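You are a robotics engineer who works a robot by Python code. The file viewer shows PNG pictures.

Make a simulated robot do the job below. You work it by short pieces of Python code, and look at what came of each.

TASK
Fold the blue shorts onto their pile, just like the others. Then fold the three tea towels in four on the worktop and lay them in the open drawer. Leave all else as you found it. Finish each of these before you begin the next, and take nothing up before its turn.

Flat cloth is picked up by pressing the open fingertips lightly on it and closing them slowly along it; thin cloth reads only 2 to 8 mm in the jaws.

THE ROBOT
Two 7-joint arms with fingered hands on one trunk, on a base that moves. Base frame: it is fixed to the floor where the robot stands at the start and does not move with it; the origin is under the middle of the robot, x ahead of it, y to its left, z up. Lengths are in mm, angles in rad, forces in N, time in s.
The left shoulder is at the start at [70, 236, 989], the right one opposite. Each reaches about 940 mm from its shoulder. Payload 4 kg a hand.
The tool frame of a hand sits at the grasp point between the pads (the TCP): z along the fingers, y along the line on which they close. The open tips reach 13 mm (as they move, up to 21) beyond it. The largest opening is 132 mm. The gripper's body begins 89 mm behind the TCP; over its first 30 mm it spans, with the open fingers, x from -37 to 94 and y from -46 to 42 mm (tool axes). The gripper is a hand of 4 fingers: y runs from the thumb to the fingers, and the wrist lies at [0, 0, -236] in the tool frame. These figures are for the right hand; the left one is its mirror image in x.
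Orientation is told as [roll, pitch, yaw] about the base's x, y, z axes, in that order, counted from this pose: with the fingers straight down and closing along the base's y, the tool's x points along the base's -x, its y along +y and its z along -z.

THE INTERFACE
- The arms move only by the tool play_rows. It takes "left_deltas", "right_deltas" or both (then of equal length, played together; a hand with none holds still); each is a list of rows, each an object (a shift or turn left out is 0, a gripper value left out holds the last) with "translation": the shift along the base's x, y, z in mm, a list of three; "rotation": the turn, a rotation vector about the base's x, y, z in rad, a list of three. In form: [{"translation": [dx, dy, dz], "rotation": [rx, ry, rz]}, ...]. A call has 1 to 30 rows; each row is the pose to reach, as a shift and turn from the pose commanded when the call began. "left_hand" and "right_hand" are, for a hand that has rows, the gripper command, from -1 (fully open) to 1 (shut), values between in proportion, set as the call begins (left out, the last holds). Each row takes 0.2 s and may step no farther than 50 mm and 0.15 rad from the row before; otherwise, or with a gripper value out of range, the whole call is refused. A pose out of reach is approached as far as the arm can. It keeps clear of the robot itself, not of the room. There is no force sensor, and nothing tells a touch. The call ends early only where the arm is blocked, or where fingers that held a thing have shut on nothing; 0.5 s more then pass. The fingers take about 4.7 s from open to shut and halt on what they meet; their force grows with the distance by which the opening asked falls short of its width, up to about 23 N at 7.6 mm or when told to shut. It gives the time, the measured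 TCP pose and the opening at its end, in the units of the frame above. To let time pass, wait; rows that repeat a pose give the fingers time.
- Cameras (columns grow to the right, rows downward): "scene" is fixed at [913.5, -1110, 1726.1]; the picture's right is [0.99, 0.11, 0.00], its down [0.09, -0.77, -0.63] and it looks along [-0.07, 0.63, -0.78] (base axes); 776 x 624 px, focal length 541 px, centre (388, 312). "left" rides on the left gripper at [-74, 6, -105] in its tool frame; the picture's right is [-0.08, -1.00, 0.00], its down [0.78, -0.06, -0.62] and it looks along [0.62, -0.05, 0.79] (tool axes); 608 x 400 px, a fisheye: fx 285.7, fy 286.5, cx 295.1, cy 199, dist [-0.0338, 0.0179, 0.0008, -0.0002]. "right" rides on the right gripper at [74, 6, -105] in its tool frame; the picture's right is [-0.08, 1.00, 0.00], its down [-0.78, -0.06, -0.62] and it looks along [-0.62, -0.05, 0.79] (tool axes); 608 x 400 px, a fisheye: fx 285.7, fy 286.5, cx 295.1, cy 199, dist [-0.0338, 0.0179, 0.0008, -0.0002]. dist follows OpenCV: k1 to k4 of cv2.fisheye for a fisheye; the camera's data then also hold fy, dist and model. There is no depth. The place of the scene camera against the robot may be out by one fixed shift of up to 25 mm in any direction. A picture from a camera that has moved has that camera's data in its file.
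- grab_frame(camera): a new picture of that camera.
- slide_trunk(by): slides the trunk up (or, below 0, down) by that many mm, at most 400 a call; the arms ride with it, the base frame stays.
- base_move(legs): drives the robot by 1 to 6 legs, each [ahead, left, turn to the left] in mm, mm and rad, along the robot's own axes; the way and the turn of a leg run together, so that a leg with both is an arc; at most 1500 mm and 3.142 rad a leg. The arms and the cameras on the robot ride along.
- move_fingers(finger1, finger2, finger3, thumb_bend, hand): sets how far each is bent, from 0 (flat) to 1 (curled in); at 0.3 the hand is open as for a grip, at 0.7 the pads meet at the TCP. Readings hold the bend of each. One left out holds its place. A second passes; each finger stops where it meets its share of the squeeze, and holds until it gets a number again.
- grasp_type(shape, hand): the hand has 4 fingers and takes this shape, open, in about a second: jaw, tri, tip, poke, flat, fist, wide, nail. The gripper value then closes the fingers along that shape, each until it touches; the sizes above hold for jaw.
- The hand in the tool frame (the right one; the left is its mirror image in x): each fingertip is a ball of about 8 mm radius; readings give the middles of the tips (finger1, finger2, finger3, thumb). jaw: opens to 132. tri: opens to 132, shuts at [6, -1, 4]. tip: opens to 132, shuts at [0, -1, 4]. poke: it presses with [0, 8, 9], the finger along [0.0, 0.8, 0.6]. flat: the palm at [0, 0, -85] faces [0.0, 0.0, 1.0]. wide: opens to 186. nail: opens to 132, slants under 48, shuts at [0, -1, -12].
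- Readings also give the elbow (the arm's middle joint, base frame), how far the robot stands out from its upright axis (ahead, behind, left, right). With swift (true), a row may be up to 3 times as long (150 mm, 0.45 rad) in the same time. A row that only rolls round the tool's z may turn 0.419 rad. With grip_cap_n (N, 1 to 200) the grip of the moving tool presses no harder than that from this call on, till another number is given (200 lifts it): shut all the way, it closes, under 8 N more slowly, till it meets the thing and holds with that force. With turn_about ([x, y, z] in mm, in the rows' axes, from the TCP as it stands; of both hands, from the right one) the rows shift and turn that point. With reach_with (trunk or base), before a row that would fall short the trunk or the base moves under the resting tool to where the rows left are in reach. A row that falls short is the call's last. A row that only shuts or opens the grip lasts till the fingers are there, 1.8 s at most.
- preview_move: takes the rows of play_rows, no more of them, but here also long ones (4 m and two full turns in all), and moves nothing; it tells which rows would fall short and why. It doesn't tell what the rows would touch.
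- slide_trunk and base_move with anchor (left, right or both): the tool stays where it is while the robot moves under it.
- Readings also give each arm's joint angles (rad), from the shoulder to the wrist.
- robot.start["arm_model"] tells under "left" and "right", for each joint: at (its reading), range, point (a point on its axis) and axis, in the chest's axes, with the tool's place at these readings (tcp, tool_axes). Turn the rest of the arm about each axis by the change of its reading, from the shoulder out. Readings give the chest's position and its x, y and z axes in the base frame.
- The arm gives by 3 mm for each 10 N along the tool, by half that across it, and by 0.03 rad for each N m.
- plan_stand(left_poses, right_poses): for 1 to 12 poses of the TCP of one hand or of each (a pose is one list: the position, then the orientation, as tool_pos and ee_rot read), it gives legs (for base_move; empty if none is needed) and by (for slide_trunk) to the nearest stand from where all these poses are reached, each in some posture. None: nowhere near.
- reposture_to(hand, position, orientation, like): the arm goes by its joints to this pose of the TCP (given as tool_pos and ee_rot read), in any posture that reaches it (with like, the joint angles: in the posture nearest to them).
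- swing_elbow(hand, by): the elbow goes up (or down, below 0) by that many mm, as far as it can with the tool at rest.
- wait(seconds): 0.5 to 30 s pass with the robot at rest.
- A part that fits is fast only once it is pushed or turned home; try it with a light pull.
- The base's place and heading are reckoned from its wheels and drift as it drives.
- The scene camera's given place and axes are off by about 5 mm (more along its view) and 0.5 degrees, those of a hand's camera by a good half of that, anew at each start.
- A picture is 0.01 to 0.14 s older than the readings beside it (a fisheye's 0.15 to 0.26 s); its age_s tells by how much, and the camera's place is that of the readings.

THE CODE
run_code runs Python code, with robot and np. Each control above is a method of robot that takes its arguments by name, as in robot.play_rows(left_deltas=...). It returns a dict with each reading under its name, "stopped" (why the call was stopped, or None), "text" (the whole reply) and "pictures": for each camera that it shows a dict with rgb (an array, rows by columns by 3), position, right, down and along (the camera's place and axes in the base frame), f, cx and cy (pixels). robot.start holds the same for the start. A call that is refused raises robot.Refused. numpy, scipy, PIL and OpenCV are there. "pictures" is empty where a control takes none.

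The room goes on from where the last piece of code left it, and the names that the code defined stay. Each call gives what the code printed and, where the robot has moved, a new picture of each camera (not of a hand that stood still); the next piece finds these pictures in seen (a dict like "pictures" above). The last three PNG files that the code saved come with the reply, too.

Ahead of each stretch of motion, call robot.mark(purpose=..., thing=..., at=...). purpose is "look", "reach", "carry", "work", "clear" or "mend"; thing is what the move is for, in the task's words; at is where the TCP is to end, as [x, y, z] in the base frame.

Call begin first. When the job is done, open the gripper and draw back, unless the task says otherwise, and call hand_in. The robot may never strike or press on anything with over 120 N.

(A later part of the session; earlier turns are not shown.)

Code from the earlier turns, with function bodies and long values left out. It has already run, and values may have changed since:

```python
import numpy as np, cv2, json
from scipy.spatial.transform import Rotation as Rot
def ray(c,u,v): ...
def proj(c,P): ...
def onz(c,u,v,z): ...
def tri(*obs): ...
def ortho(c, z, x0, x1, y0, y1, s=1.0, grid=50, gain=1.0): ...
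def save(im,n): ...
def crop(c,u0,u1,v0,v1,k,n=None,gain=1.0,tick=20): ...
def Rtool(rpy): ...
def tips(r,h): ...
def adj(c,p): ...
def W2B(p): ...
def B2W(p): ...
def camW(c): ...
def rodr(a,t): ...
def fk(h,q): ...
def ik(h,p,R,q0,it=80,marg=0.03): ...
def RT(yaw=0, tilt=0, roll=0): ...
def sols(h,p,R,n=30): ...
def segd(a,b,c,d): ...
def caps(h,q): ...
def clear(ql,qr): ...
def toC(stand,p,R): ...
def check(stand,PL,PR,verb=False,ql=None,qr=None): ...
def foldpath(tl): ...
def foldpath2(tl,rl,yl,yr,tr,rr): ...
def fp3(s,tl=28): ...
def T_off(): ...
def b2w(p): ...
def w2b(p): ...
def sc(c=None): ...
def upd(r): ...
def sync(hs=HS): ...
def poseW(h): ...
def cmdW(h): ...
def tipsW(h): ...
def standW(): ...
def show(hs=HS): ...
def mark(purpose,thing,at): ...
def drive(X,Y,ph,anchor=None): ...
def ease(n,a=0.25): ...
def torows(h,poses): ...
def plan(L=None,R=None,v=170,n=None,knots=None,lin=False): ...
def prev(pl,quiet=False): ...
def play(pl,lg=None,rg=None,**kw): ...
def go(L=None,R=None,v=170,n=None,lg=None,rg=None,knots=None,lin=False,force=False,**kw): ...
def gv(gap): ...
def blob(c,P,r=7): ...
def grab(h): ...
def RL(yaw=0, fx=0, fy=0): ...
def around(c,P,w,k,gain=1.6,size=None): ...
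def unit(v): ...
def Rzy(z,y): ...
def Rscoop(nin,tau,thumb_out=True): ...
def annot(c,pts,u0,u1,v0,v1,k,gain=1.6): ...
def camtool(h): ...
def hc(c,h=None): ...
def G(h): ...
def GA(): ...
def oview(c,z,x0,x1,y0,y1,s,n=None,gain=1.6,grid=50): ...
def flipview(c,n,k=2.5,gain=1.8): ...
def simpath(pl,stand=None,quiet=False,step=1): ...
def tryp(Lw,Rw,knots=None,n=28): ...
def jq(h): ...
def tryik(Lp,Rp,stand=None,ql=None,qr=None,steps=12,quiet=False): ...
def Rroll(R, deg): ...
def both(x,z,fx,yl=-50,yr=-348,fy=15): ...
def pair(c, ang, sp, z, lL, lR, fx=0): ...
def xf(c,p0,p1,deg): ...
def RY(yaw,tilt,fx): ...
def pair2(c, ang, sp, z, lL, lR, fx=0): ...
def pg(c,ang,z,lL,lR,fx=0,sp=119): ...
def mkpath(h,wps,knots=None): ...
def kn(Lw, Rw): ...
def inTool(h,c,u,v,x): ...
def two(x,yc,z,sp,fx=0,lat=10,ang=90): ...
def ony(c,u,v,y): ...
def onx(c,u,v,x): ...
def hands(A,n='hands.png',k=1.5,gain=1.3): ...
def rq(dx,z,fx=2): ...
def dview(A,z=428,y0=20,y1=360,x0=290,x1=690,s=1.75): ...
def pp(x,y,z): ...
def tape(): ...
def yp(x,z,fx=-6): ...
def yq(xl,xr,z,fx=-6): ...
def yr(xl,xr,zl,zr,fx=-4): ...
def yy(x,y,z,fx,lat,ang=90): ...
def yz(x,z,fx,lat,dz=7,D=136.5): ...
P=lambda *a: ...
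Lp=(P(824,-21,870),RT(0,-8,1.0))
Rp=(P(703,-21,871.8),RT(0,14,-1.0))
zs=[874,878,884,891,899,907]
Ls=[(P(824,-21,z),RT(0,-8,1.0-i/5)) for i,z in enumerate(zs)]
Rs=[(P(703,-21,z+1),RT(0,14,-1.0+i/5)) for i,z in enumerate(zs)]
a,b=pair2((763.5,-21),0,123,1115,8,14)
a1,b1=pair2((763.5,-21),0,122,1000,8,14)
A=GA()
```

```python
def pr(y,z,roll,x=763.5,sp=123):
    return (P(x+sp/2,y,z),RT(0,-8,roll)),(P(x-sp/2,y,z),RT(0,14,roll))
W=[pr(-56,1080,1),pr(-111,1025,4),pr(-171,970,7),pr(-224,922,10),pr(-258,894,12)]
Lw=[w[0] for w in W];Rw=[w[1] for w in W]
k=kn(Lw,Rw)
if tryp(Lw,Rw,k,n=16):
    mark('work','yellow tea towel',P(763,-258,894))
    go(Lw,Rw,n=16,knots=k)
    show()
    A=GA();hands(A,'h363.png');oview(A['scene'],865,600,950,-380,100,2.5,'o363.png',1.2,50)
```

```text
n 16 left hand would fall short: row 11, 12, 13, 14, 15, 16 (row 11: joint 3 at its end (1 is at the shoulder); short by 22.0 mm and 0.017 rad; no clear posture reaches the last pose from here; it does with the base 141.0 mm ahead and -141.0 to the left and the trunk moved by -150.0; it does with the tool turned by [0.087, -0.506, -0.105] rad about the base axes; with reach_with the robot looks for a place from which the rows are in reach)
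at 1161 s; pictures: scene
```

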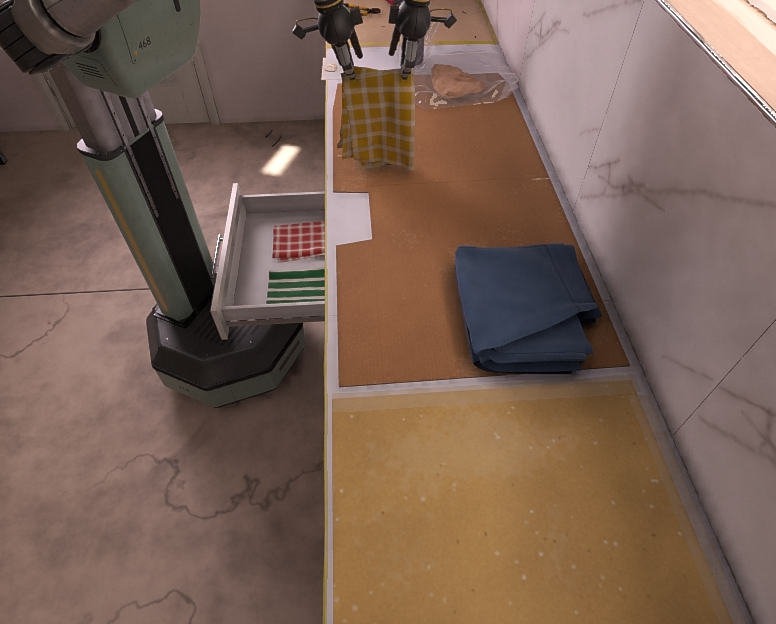

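```python
def twoB(c,z,ang,sp,lL,lR,fx):
    a=np.radians(ang);d=np.array([np.cos(a),np.sin(a),0]);c=np.array([c[0],c[1],z],float)
    Rz=Rot.from_euler('z',ang-90,degrees=True).as_matrix()
    Rf=Rz@Rot.from_euler('y',-fx,degrees=True).as_matrix()@Rz.T
    return (c+d*sp/2,Rf@RT(ang,-lL)),(c-d*sp/2,Rf@RT(ang,lR))
def mk(c0,ang,fxs,lL=10,lR=14,sp=123):
    a=np.radians(ang-90);u=np.array([np.cos(a),np.sin(a)]);c0=np.array(c0,float)
    cs=np.array([763.5,-21])
    W1=[twoB(cs+(c0-cs)*f,1115,ang*f,sp,8+(lL-8)*f,14+(lR-14)*f,0) for f in (0.25,0.5,0.75,1)]
    W2=[twoB(c0+u*s,z,ang,sp,lL,lR,fx) for (s,z),fx in zip([(35,1080),(90,1025),(150,970),(203,922),(236,896)],fxs)]
    return W1,W2
for c0,ang,fxs in [((685,-70),61.6,(0,0,0,0,0)),((685,-70),61.6,(0,-2,-4,-6,-8)),((675,-20),61.6,(0,-2,-4,-6,-8))]:
    W1,W2=mk(c0,ang,fxs);W=W1+W2
    Lw=[w[0] for w in W];Rw=[w[1] for w in W]
    print(c0,ang,fxs);tryp(Lw,Rw,kn(Lw,Rw),n=30)
    tryik(Lw,Rw)
```

```text
(685, -70) 61.6 (0, 0, 0, 0, 0)
n 30 right hand would fall short: row 27, 28, 29, 30 (row 27: joint 2, 3 at its end (1 is at the shoulder); short by 9.0 mm and 0.0 rad; the last pose is in reach with the trunk moved by -100.0 mm; with reach_with the robot looks for a place from which the rows are in reach)
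[np.float64(0.0), np.float64(0.1)] clr 63 [ 2.17  0.59 -2.2   1.5  -1.34  0.65 -1.57] [ 2.08 -0.12 -1.79  1.58 -1.14  0.3   1.01]
[np.float64(0.1), np.float64(0.1)] clr 63 [ 2.16  0.69 -2.11  1.65 -1.34  0.58 -1.21] [ 2.09  0.   -1.82  1.67 -1.06  0.34  0.73]
[np.float64(0.2), np.float64(0.1)] clr 63 [ 2.16  0.78 -2.03  1.81 -1.33  0.51 -0.83] [ 2.1   0.09 -1.86  1.71 -1.    0.4   0.43]
[np.float64(0.2), np.float64(0.1)] clr 63 [ 2.15  0.85 -1.96  1.98 -1.31  0.45 -0.43] [ 2.12  0.14 -1.92  1.7  -0.95  0.49  0.12]
[np.float64(0.0), np.float64(0.0)] clr 63 [ 2.07  0.79 -2.01  1.85 -1.25  0.4  -0.5 ] [ 2.05  0.09 -1.99  1.58 -0.92  0.48  0.04]
[np.float64(0.2), np.float64(0.2)] clr 63 [ 1.94  0.67 -2.06  1.61 -1.16  0.38 -0.62] [ 1.93  0.01 -2.1   1.35 -0.86  0.51 -0.1 ]
[np.float64(0.0), np.float64(0.0)] clr 63 [ 1.8   0.51 -2.12  1.28 -1.08  0.43 -0.75] [ 1.79 -0.13 -2.23  0.98 -0.8   0.63 -0.23]
[np.float64(0.1), np.float64(0.9)] clr 63 [ 1.66  0.31 -2.2   0.88 -1.02  0.58 -0.88] [ 1.53 -0.36 -2.54  0.36 -0.71  0.95 -0.31]
[np.float64(0.1), np.float64(49.9)] clr 83 [ 1.53  0.1  -2.41  0.44 -0.94  0.86 -0.92] [ 1.49 -0.3  -2.54  0.36 -0.6   0.92 -0.25]
(685, -70) 61.6 (0, -2, -4, -6, -8)
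n 30 left hand would fall short: row 28, 29, 30 (row 28: joint 3 at its end (1 is at the shoulder); short by 11.0 mm and 0.017 rad; the last pose is in reach with the trunk moved by -350.0 mm; with reach_with the robot looks for a place from which the rows are in reach)
right hand would fall short: row 26, 27, 28, 29, 30 (row 26: joint 3 at its end (1 is at the shoulder); short by 18.0 mm and 0.017 rad; no clear posture reaches the last pose from here; it does with the base 100.0 mm ahead and 0.0 to the left and the trunk moved by -150.0; it does with the tool turned by [-0.175, -0.471, -0.122] rad about the base axes; with reach_with the robot looks for a place from which the rows are in reach)
[np.float64(0.0), np.float64(0.1)] clr 63 [ 2.17  0.59 -2.2   1.5  -1.34  0.65 -1.57] [ 2.08 -0.12 -1.79  1.58 -1.14  0.3   1.01]
[np.float64(0.1), np.float64(0.1)] clr 63 [ 2.16  0.69 -2.11  1.65 -1.34  0.58 -1.21] [ 2.09  0.   -1.82  1.67 -1.06  0.34  0.73]
[np.float64(0.2), np.float64(0.1)] clr 63 [ 2.16  0.78 -2.03  1.81 -1.33  0.51 -0.83] [ 2.1   0.09 -1.86  1.71 -1.    0.4   0.43]
[np.float64(0.2), np.float64(0.1)] clr 63 [ 2.15  0.85 -1.96  1.98 -1.31  0.45 -0.43] [ 2.12  0.14 -1.92  1.7  -0.95  0.49  0.12]
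[np.float64(0.0), np.float64(0.0)] clr 63 [ 2.07  0.79 -2.01  1.85 -1.25  0.4  -0.5 ] [ 2.05  0.09 -1.99  1.58 -0.92  0.48  0.04]
[np.float64(0.3), np.float64(0.3)] clr 63 [ 1.93  0.65 -2.07  1.57 -1.18  0.42 -0.64] [ 1.93 -0.01 -2.11  1.31 -0.87  0.56 -0.11]
[np.float64(0.0), np.float64(0.1)] clr 63 [ 1.79  0.45 -2.15  1.17 -1.12  0.54 -0.8 ] [ 1.76 -0.18 -2.28  0.86 -0.82  0.77 -0.26]
[np.float64(0.1), np.float64(19.3)] clr 67 [ 1.6   0.13 -2.39  0.56 -1.07  0.89 -0.96] [ 1.51 -0.37 -2.54  0.3  -0.76  1.04 -0.36]
[np.float64(37.2), np.float64(77.2)] clr 37 [ 1.59  0.12 -2.54  0.59 -0.75  1.01 -0.68] [ 1.55 -0.26 -2.54  0.5  -0.38  1.05 -0.01]
(675, -20) 61.6 (0, -2, -4, -6, -8)
n 30 right hand would fall short: row 27, 28, 29, 30 (row 27: joint 2, 3 at its end (1 is at the shoulder); short by 19.0 mm and 0.017 rad; no clear posture reaches the last pose from here; it does with the base 100.0 mm ahead and 0.0 to the left; it does with the tool turned by [-0.175, -0.471, -0.122] rad about the base axes; with reach_with the robot looks for a place from which the rows are in reach)
[np.float64(0.0), np.float64(0.1)] clr 63 [ 2.18  0.62 -2.21  1.53 -1.34  0.64 -1.57] [ 2.08 -0.14 -1.78  1.57 -1.14  0.3   1.03]
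[np.float64(0.1), np.float64(0.1)] clr 63 [ 2.19  0.76 -2.13  1.71 -1.35  0.57 -1.22] [ 2.09 -0.05 -1.8   1.66 -1.07  0.33  0.78]
[np.float64(0.1), np.float64(0.1)] clr 63 [ 2.21  0.88 -2.07  1.9  -1.35  0.5  -0.86] [ 2.1   0.02 -1.83  1.71 -1.01  0.39  0.51]
[np.float64(0.2), np.float64(0.0)] clr 63 [ 2.23  0.99 -2.01  2.09 -1.34  0.45 -0.48] [ 2.12  0.05 -1.86  1.72 -0.95  0.46  0.23]
[np.float64(0.0), np.float64(0.0)] clr 63 [ 2.13  0.93 -2.05  1.97 -1.27  0.39 -0.54] [ 2.05  0.02 -1.94  1.61 -0.92  0.45  0.14]
[np.float64(0.2), np.float64(0.2)] clr 63 [ 1.99  0.79 -2.11  1.71 -1.18  0.39 -0.65] [ 1.93 -0.06 -2.06  1.35 -0.87  0.52 -0.01]
[np.float64(0.0), np.float64(0.0)] clr 63 [ 1.84  0.6  -2.16  1.35 -1.11  0.48 -0.79] [ 1.78 -0.21 -2.22  0.95 -0.82  0.69 -0.17]
[np.float64(0.1), np.float64(10.1)] clr 67 [ 1.68  0.36 -2.26  0.89 -1.08  0.68 -0.94] [ 1.59 -0.37 -2.54  0.51 -0.61  0.98 -0.13]
[np.float64(4.4), np.float64(39.6)] clr 77 [ 1.53  0.12 -2.54  0.43 -0.99  1.04 -0.98] [ 1.5  -0.37 -2.54  0.38 -0.62  0.98 -0.19]
at 1161 s; pictures: scene
```

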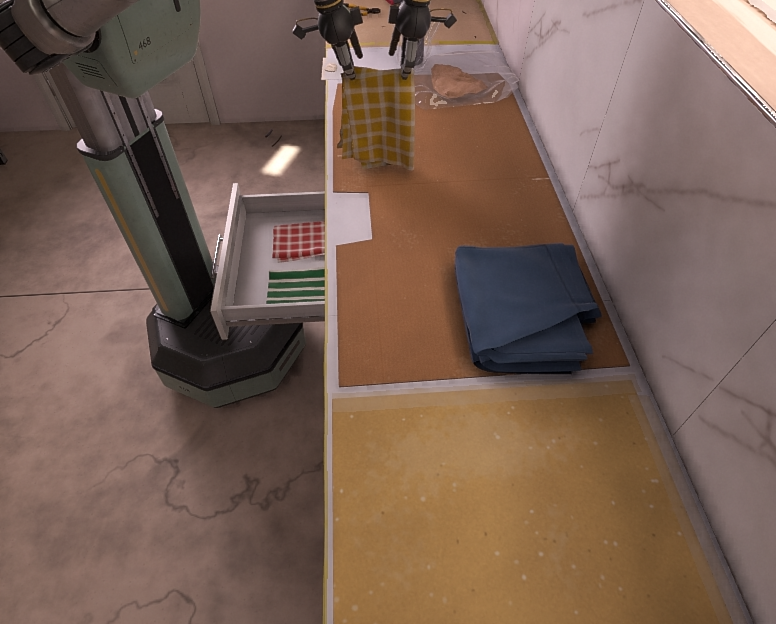

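```python
def mk(c0,ang,fxs,lL=10,lR=14,sp=123):
    a=np.radians(ang-90);u=np.array([np.cos(a),np.sin(a)]);c0=np.array(c0,float)
    cs=np.array([763.5,-21])
    W1=[twoB(cs+(c0-cs)*f,1115,ang*f,sp,8+(lL-8)*f,14+(lR-14)*f,0) for f in (0.25,0.5,0.75,1)]
    W2=[twoB(c0+u*s,z,ang,sp,lL,lR,fx) for (s,z),fx in zip([(35,1080),(90,1025),(150,970),(200,926),(228,903)],fxs)]
    return W1,W2
for c0,ang,fxs in [((685,-20),61.6,(0,3,7,10,12)),((690,-40),61.6,(0,3,7,11,13))]:
    W1,W2=mk(c0,ang,fxs);W=W1+W2
    Lw=[w[0] for w in W];Rw=[w[1] for w in W]
    print(c0,ang,fxs);tryp(Lw,Rw,kn(Lw,Rw),n=30)
    tryik(Lw[-3:],Rw[-3:],ql=np.array([1.99,0.79,-2.11,1.71,-1.18,0.39,-0.65]),qr=np.array([1.93,-0.06,-2.06,1.35,-0.87,0.52,-0.01]))
```

```text
(685, -20) 61.6 (0, 3, 7, 10, 12)
n 30 every row is in reach
[np.float64(0.1), np.float64(0.1)] clr 63 [ 1.86  0.73 -2.14  1.55 -0.99  0.25 -0.73] [ 1.82 -0.15 -2.18  1.16 -0.77  0.4  -0.11]
[np.float64(0.1), np.float64(0.0)] clr 63 [ 1.74  0.63 -2.15  1.34 -0.88  0.25 -0.8 ] [ 1.69 -0.25 -2.29  0.88 -0.7   0.44 -0.2 ]
[np.float64(0.0), np.float64(0.0)] clr 63 [ 1.67  0.57 -2.16  1.21 -0.81  0.26 -0.84] [ 1.59 -0.32 -2.37  0.66 -0.66  0.5  -0.25]
(690, -40) 61.6 (0, 3, 7, 11, 13)
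n 30 every row is in reach
[np.float64(0.1), np.float64(0.2)] clr 63 [ 1.84  0.68 -2.13  1.5  -0.99  0.27 -0.72] [ 1.82 -0.13 -2.2   1.13 -0.76  0.42 -0.14]
[np.float64(0.1), np.float64(0.0)] clr 63 [ 1.73  0.58 -2.15  1.3  -0.86  0.25 -0.79] [ 1.69 -0.22 -2.3   0.87 -0.69  0.44 -0.23]
[np.float64(0.0), np.float64(0.0)] clr 63 [ 1.66  0.52 -2.16  1.16 -0.8   0.27 -0.83] [ 1.58 -0.3  -2.39  0.65 -0.65  0.51 -0.27]
at 1161 s; pictures: scene
```

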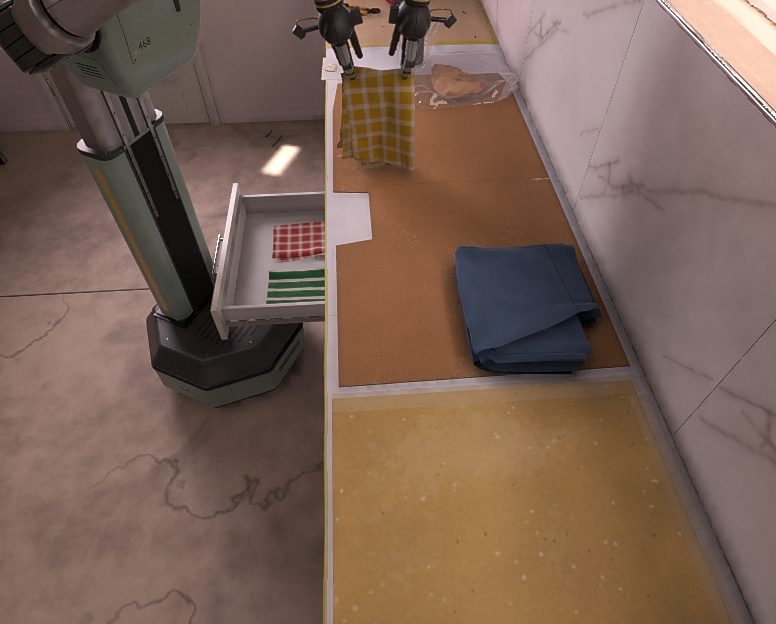

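```python
W1,W2=mk((690,-40),61.6,(0,3,7,11,13))
mark('work','yellow tea towel',(W2[-1][0][0]+W2[-1][1][0])/2)
Lw=[w[0] for w in W1];Rw=[w[1] for w in W1]
r=go(Lw,Rw,n=14,knots=kn(Lw,Rw))
B=GA()
if not r['stopped']:
    Lw=[w[0] for w in W2];Rw=[w[1] for w in W2]
    r=go(Lw,Rw,n=16,knots=kn(Lw,Rw))
show()
A=GA();hands(B,'h363.png');hands(A,'h364.png');oview(A['scene'],865,600,1000,-300,150,2.5,'o364.png',1.2,50)
```

```text
left W [918.7 -94.4 903.7] cmd [919.8 -94.3 903. ] z [ 0.1  -0.26 -0.96] y [-0.86  0.46 -0.22] gap 2.4 q [ 1.7   0.53 -2.21  1.21 -0.77  0.27 -0.79]
right W [ 862.1 -200.6  903.2] cmd [ 861.3 -202.5  903. ] z [ 0.3   0.12 -0.95] y [-0.86  0.46 -0.22] gap 6.5 q [ 1.56 -0.27 -2.23  0.64 -0.78  0.42 -0.42]
stand [ 189.2   27.4  -28.4 1304.2] t 1168.8
at 1169 s; pictures: scene, right, left, h363.png, h364.png, o364.png
```

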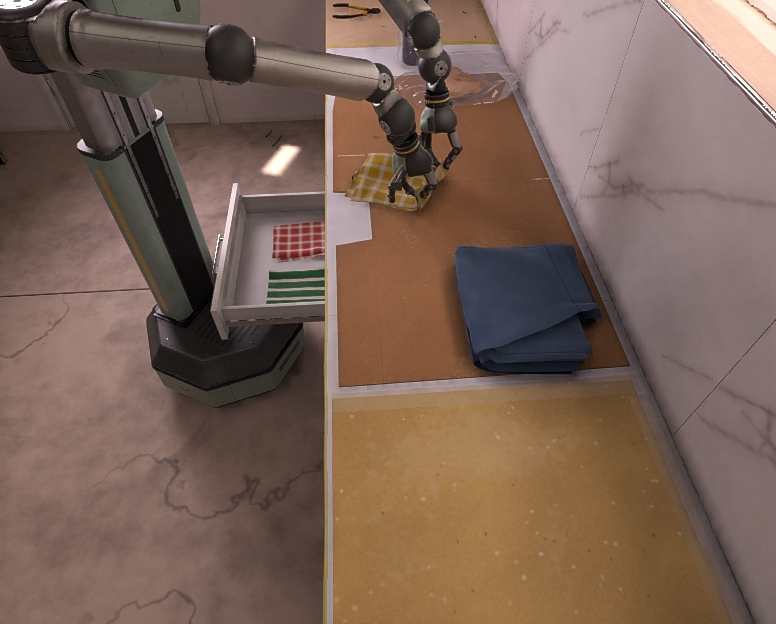

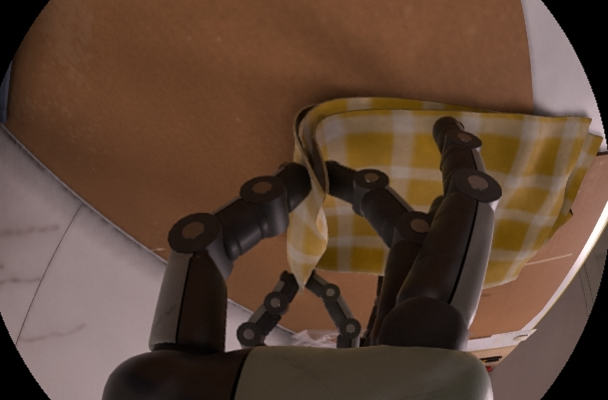

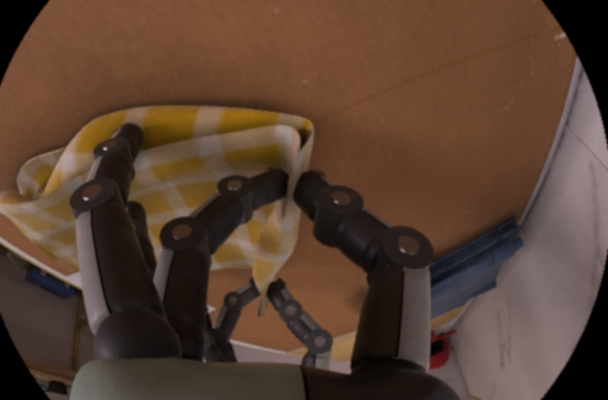

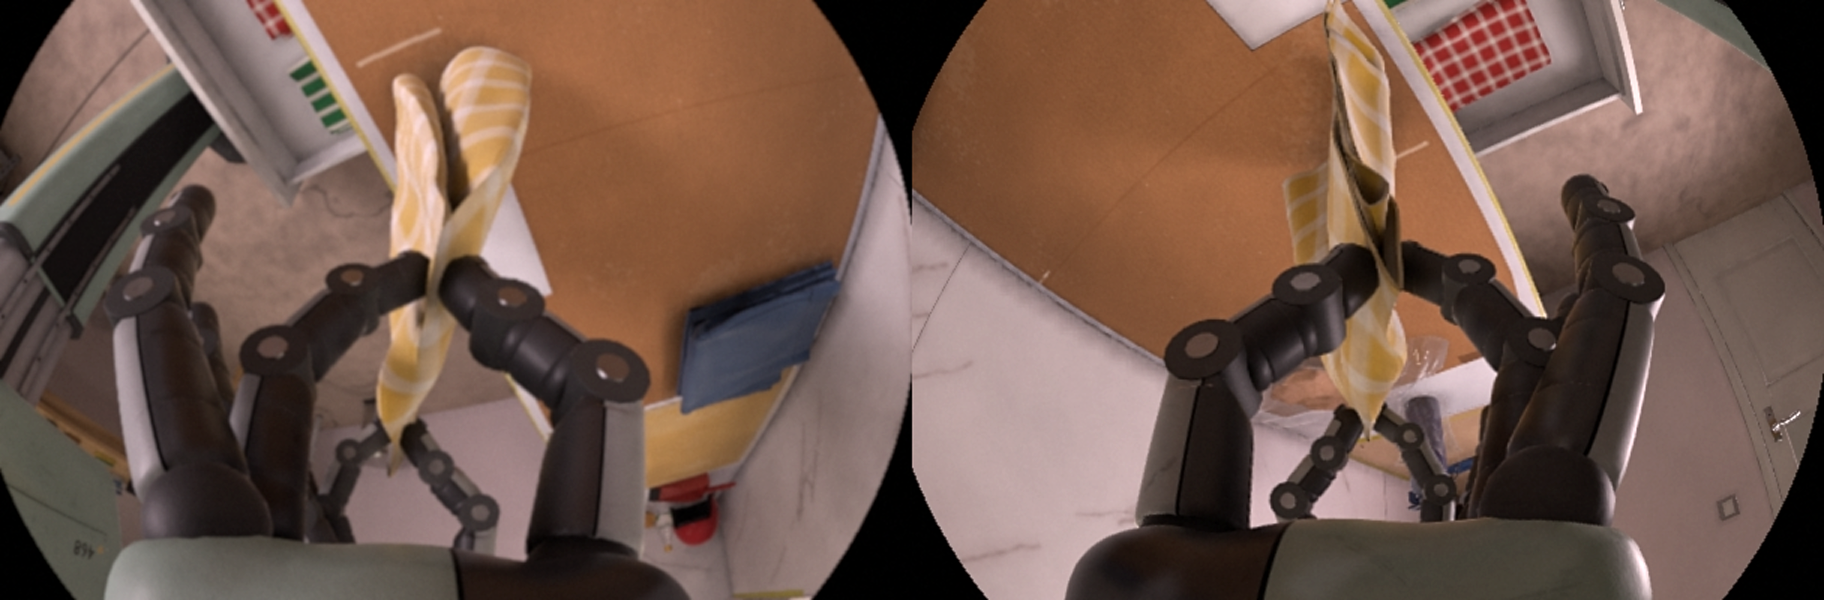

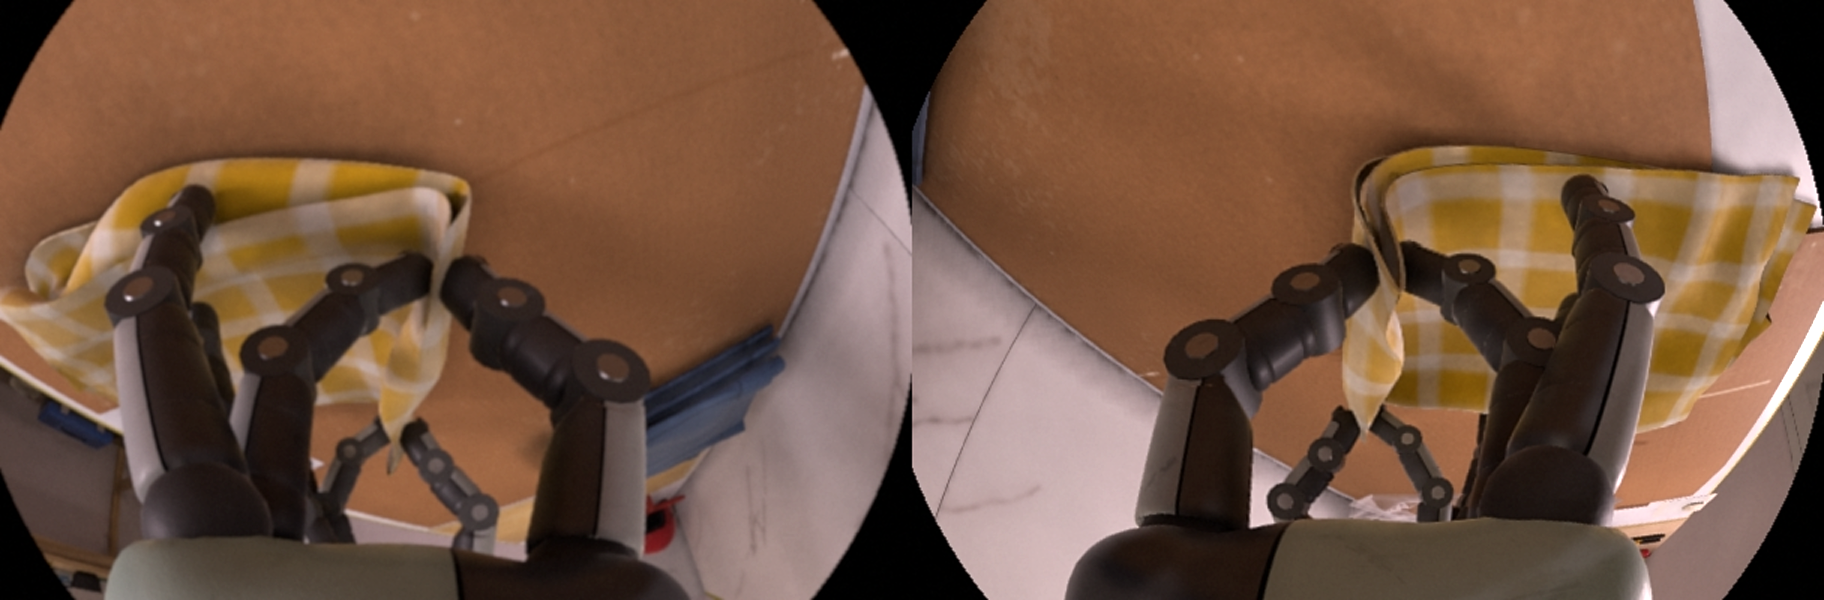

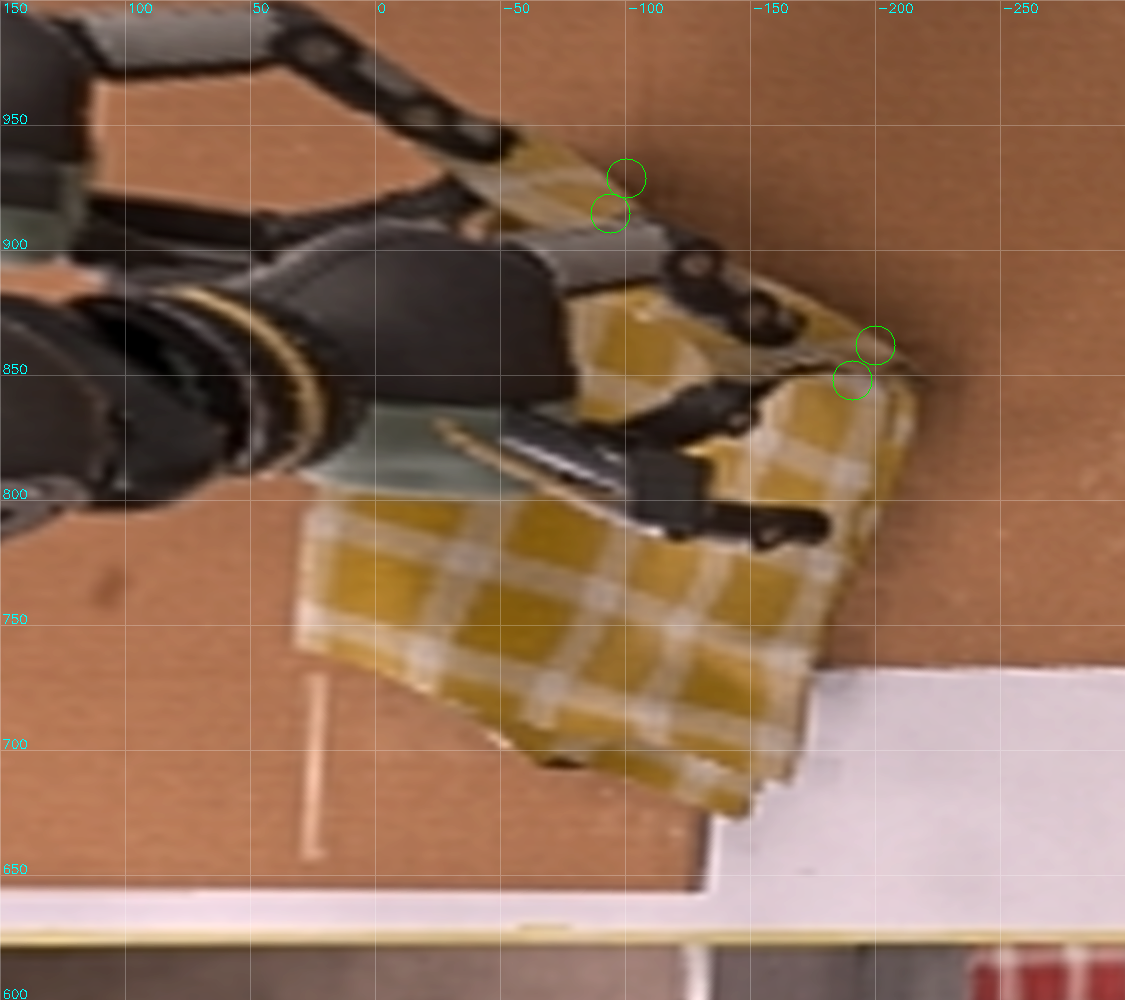

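```python
crop(A['left'],0,330,90,300,4,'c365.png',1.2)
crop(A['right'],270,608,80,310,4,'c366.png',1.2)
crop(B['right'],240,380,0,300,4,'c367.png',1.3)
```

```text
at 1169 s; pictures: c365.png, c366.png, c367.png
```

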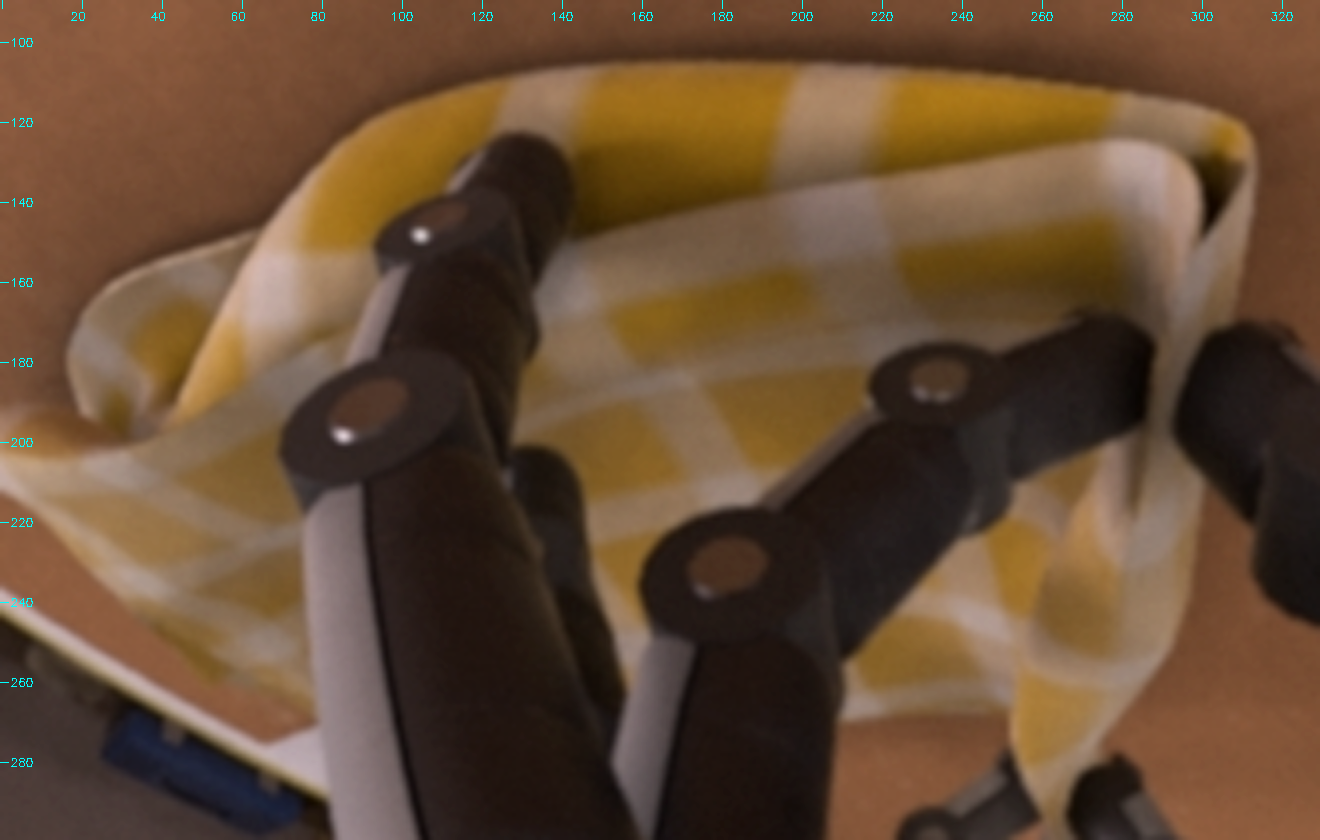

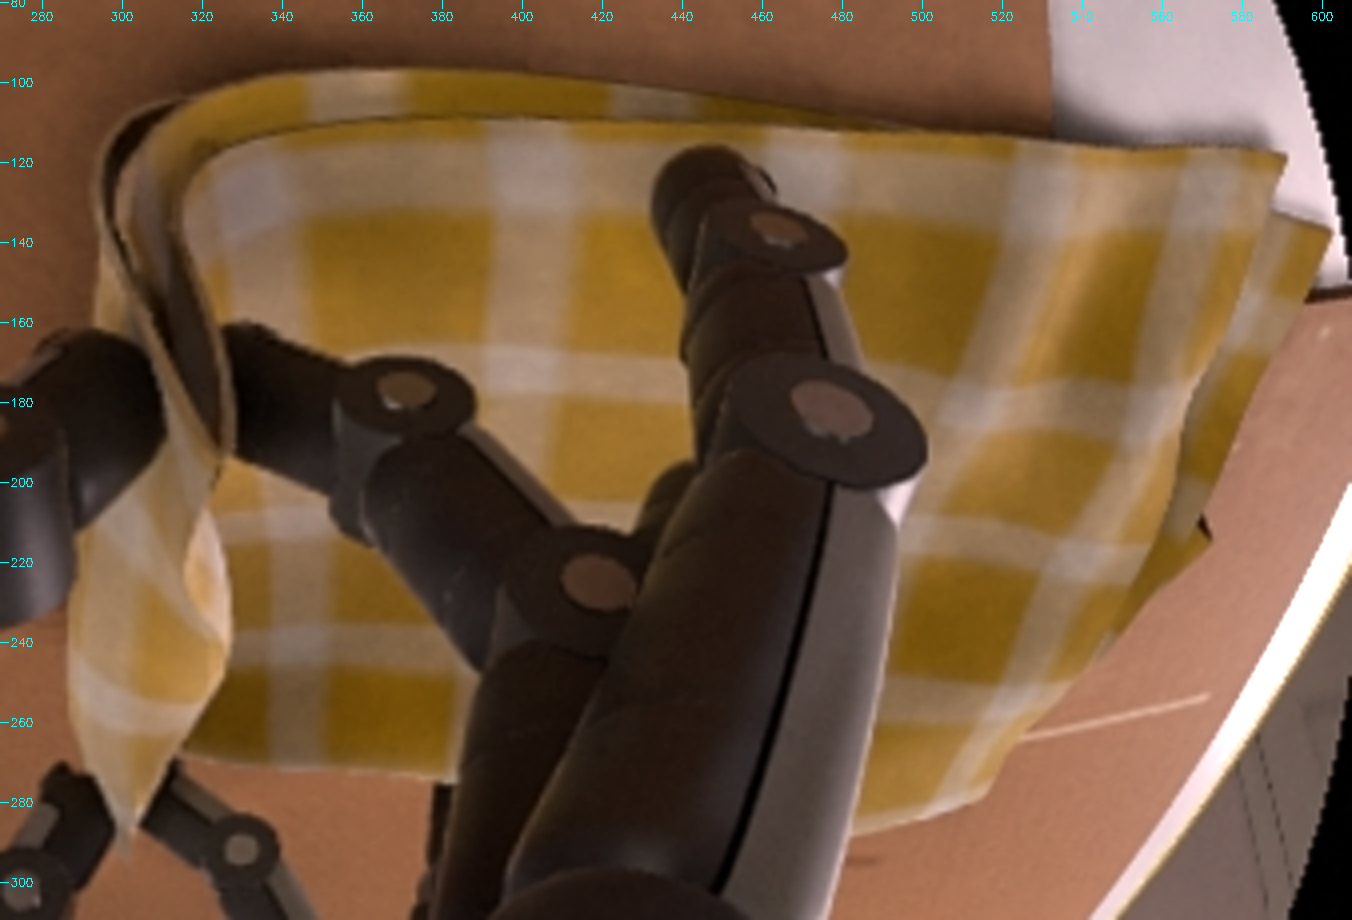

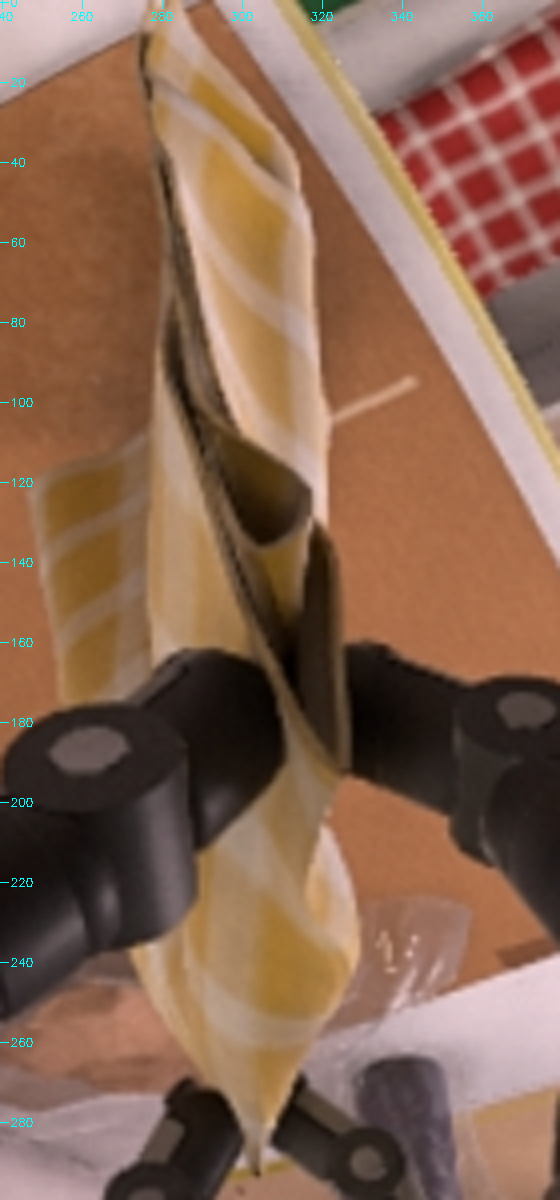

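```python
def bf(x,y,st=None):
    s=standW() if st is None else st
    return np.array(s[:2])+Rot.from_euler('z',s[2],degrees=True).apply([x,y,0])[:2]
angB=standW()[2]+90
pts=[(682,179,940,11,10,14),(635,176,1010,8,10,14),(575,165,1080,4,11,14),(510,135,1125,0,12,14),(420,70,1130,-6,13,14),(305,-8,1125,-14,14,14)]
W=[twoB(bf(x,y),z,angB,123,lL,lR,fx) for x,y,z,fx,lL,lR in pts]
Lw=[w[0] for w in W];Rw=[w[1] for w in W]
tryp(Lw,Rw,kn(Lw,Rw),n=26)
q=tryik(Lw,Rw)
st=np.array([-90,186,0,960.])
path=[(215,781,-14),(210,715,-15),(268,700,-12),(335,674,-8),(402,628,-3),(468,574,3),(532,526,9),(560,503,12),(585,488,14)]
D=[two(x,178,z,123,fx,14) for x,z,fx in path]
q2=tryik([d[0] for d in D],[d[1] for d in D],st,q['left'],q['right'])
```

```text
n 26 every row is in reach
[np.float64(0.0), np.float64(0.1)] clr 63 [ 1.77  0.55 -2.2   1.27 -0.84  0.31 -0.77] [ 1.64 -0.23 -2.16  0.76 -0.84  0.42 -0.39]
[np.float64(0.2), np.float64(0.2)] clr 63 [ 1.94  0.65 -2.17  1.49 -0.99  0.33 -0.7 ] [ 1.8  -0.09 -2.02  1.07 -0.97  0.37 -0.29]
[np.float64(0.2), np.float64(0.2)] clr 63 [ 2.09  0.73 -2.12  1.68 -1.14  0.42 -0.61] [ 1.93  0.03 -1.88  1.33 -1.09  0.41 -0.18]
[np.float64(0.1), np.float64(0.1)] clr 63 [ 2.19  0.77 -2.03  1.87 -1.23  0.51 -0.45] [ 2.    0.17 -1.77  1.59 -1.17  0.45 -0.06]
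[np.float64(0.0), np.float64(0.0)] clr 63 [ 2.18  0.76 -1.9   2.12 -1.2   0.57 -0.13] [ 1.99  0.42 -1.67  1.96 -1.21  0.48  0.1 ]
[np.float64(0.0), np.float64(0.0)] clr 63 [ 2.1   0.65 -1.73  2.36 -1.05  0.59  0.34] [ 1.97  0.7  -1.58  2.37 -1.2   0.59  0.29]
[np.float64(0.2), np.float64(0.2)] clr 63 [ 2.1   0.65 -1.73  2.36 -1.05  0.59  0.34] [ 1.97  0.7  -1.58  2.37 -1.2   0.59  0.29]
[np.float64(0.1), np.float64(0.1)] clr 63 [ 1.97  0.62 -1.83  2.37 -1.01  0.41  0.29] [ 1.84  0.69 -1.68  2.38 -1.16  0.4   0.24]
[np.float64(0.0), np.float64(0.1)] clr 63 [ 1.95  0.59 -1.89  2.21 -1.03  0.38  0.13] [ 1.82  0.66 -1.74  2.22 -1.19  0.36  0.08]
[np.float64(0.1), np.float64(0.1)] clr 63 [ 1.91  0.54 -1.95  2.03 -1.02  0.33 -0.03] [ 1.79  0.61 -1.8   2.03 -1.18  0.29 -0.1 ]
[np.float64(0.1), np.float64(0.1)] clr 63 [ 1.83  0.47 -2.02  1.83 -0.96  0.25 -0.19] [ 1.72  0.55 -1.87  1.82 -1.11  0.19 -0.27]
[np.float64(0.1), np.float64(0.1)] clr 63 [ 1.73  0.39 -2.09  1.61 -0.86  0.16 -0.33] [ 1.63  0.47 -1.93  1.61 -0.99  0.1  -0.43]
[np.float64(0.1), np.float64(0.1)] clr 63 [ 1.62  0.31 -2.14  1.37 -0.75  0.12 -0.46] [ 1.54  0.38 -1.98  1.37 -0.87  0.06 -0.57]
[np.float64(0.0), np.float64(0.0)] clr 63 [ 1.57  0.26 -2.16  1.25 -0.69  0.11 -0.51] [ 1.49  0.34 -2.    1.25 -0.8   0.05 -0.63]
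[np.float64(0.0), np.float64(0.0)] clr 63 [ 1.52  0.22 -2.18  1.13 -0.65  0.13 -0.55] [ 1.46  0.29 -2.02  1.12 -0.75  0.07 -0.69]
at 1169 s; pictures: scene
```

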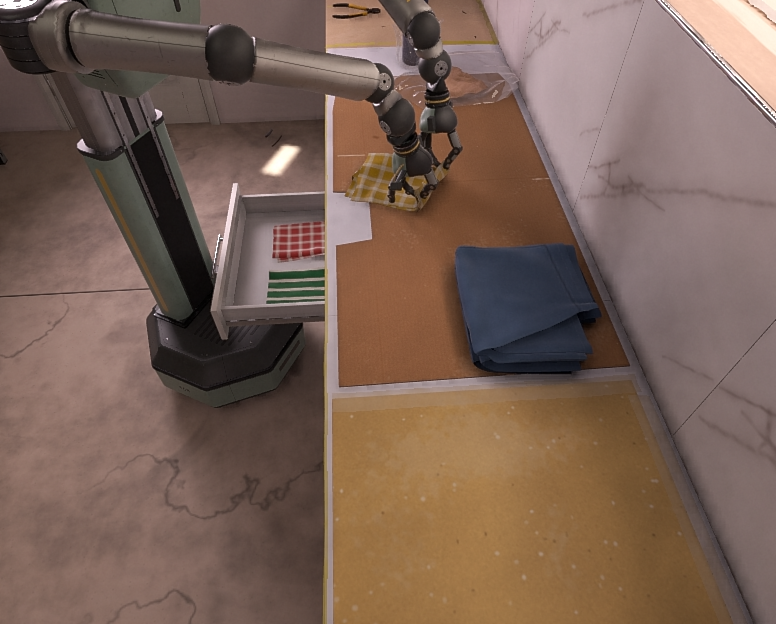

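```python
mark('carry','yellow tea towel',(W[-1][0][0]+W[-1][1][0])/2)
r=go(Lw,Rw,n=28,knots=kn(Lw,Rw))
show()
A=GA();hands(A,'h368.png');crop(A['right'],230,390,0,300,4,'c368.png',1.3);crop(A['scene'],180,360,20,240,4,'c369.png',1.3)
```

```text
left W [ 482.4  -70.8 1125.8] cmd [ 483.   -70.4 1125. ] z [-0.32 -0.1  -0.94] y [-0.85  0.46  0.25] gap 2.4 q [ 2.11  0.65 -1.72  2.37 -1.04  0.6   0.35]
right W [ 424.3 -179.  1125. ] cmd [ 424.5 -178.7 1125. ] z [-0.09  0.32 -0.94] y [-0.85  0.46  0.24] gap 6.5 q [ 1.99  0.7  -1.58  2.39 -1.18  0.59  0.32]
stand [ 189.2   27.4  -28.4 1303.3] t 1175.6
at 1176 s; pictures: scene, right, left, h368.png, c368.png, c369.png
```

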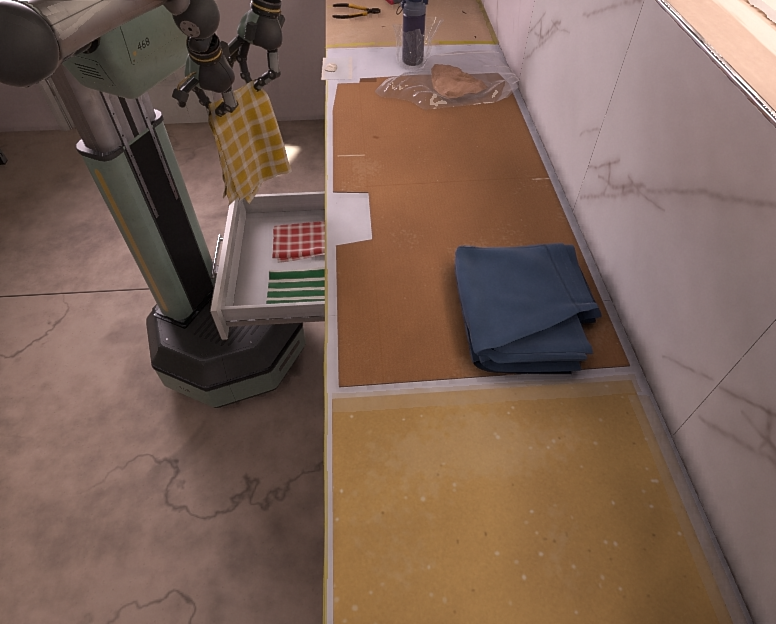

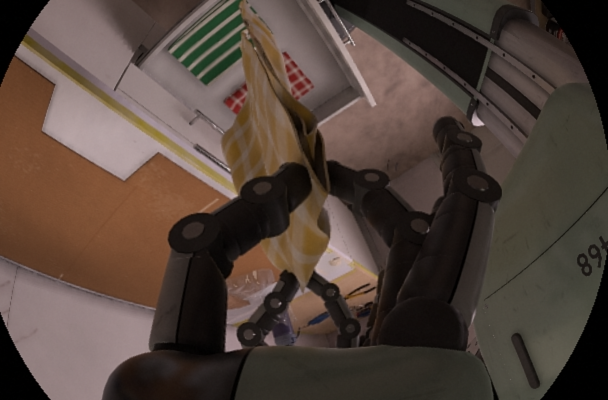

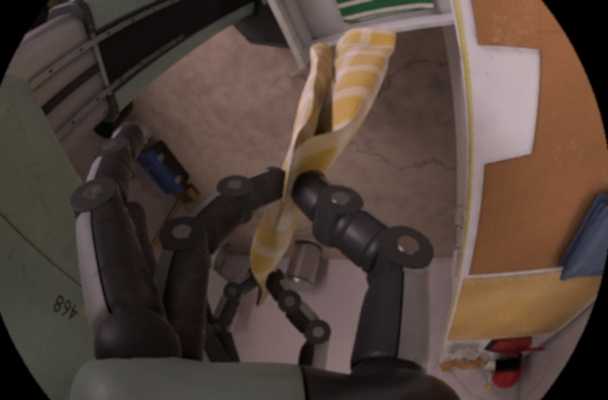

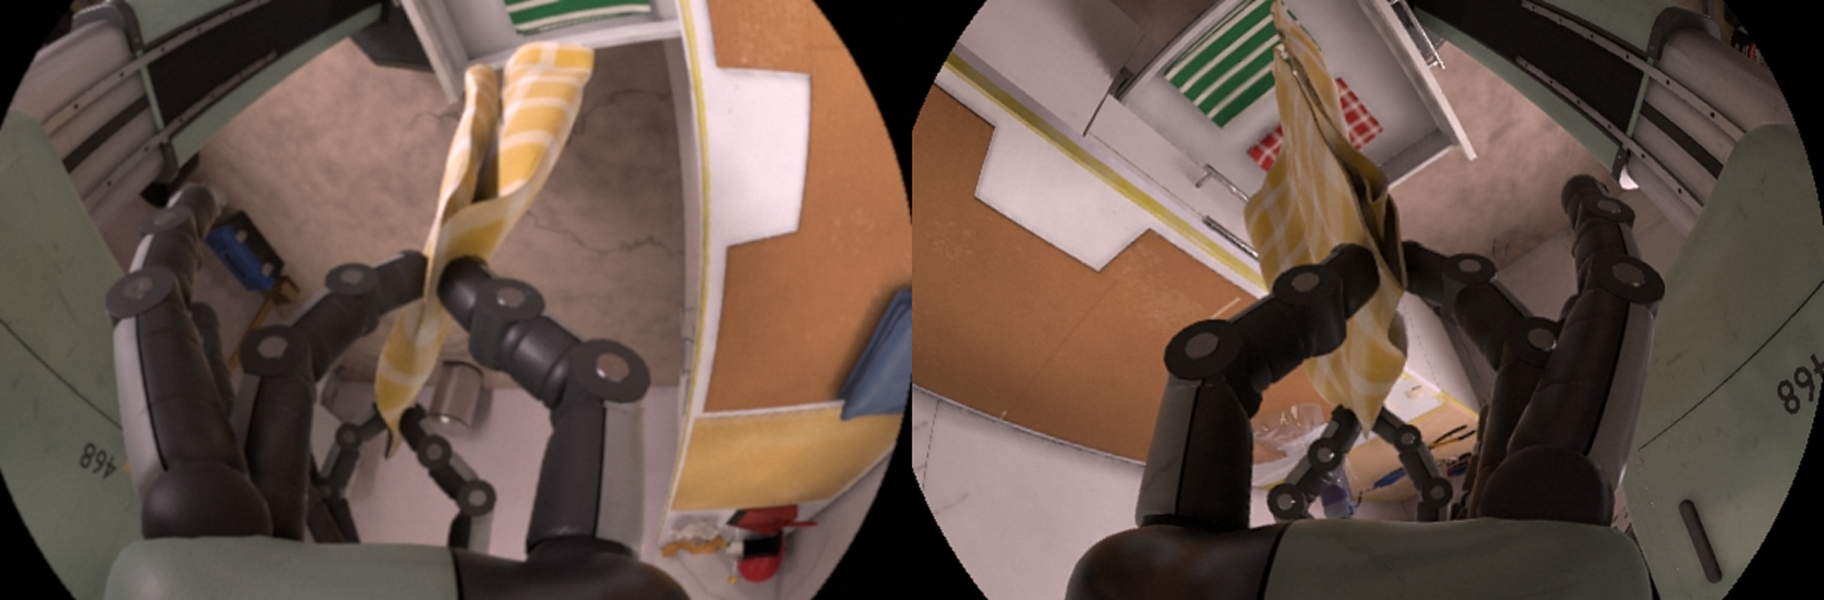

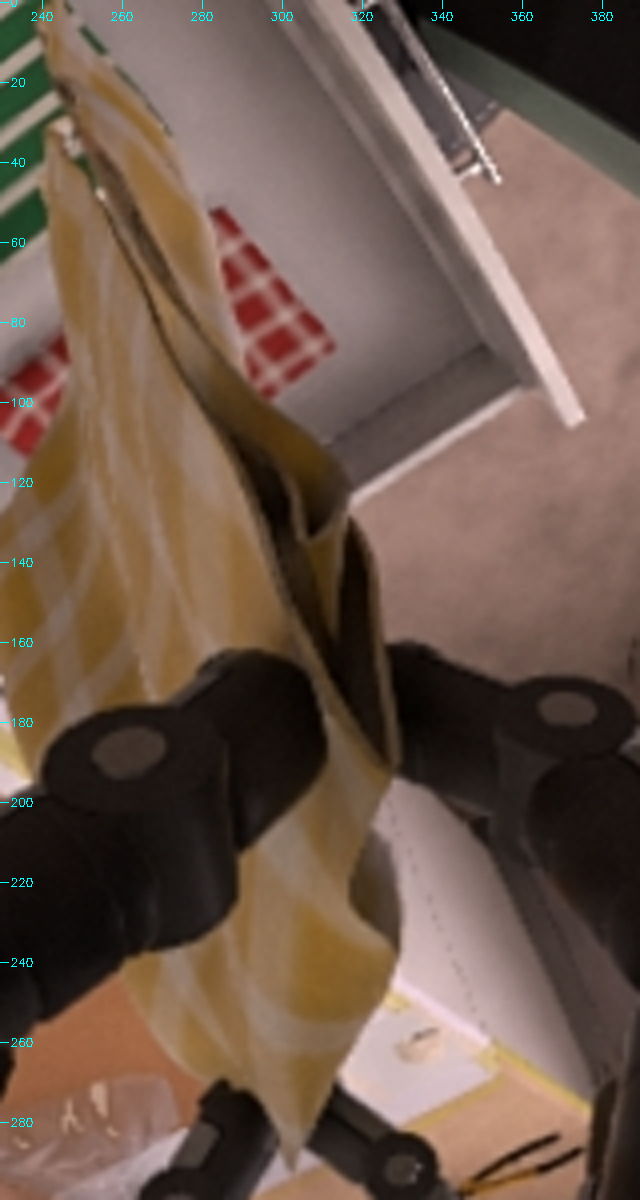

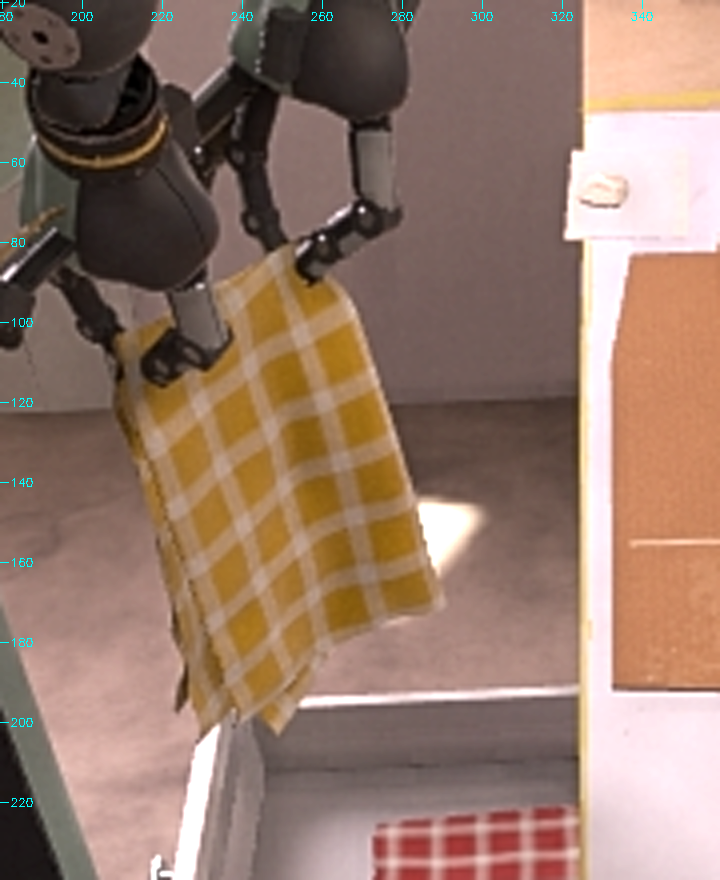

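```python
crop(A['scene'],205,300,140,215,12,'c370.png',1.3)
crop(B['scene'],300,420,40,200,7,'c371.png',1.3)
crop(A['left'],260,420,0,200,5,'c372.png',1.3)
```

```text
at 1176 s; pictures: c370.png, c371.png, c372.png
```

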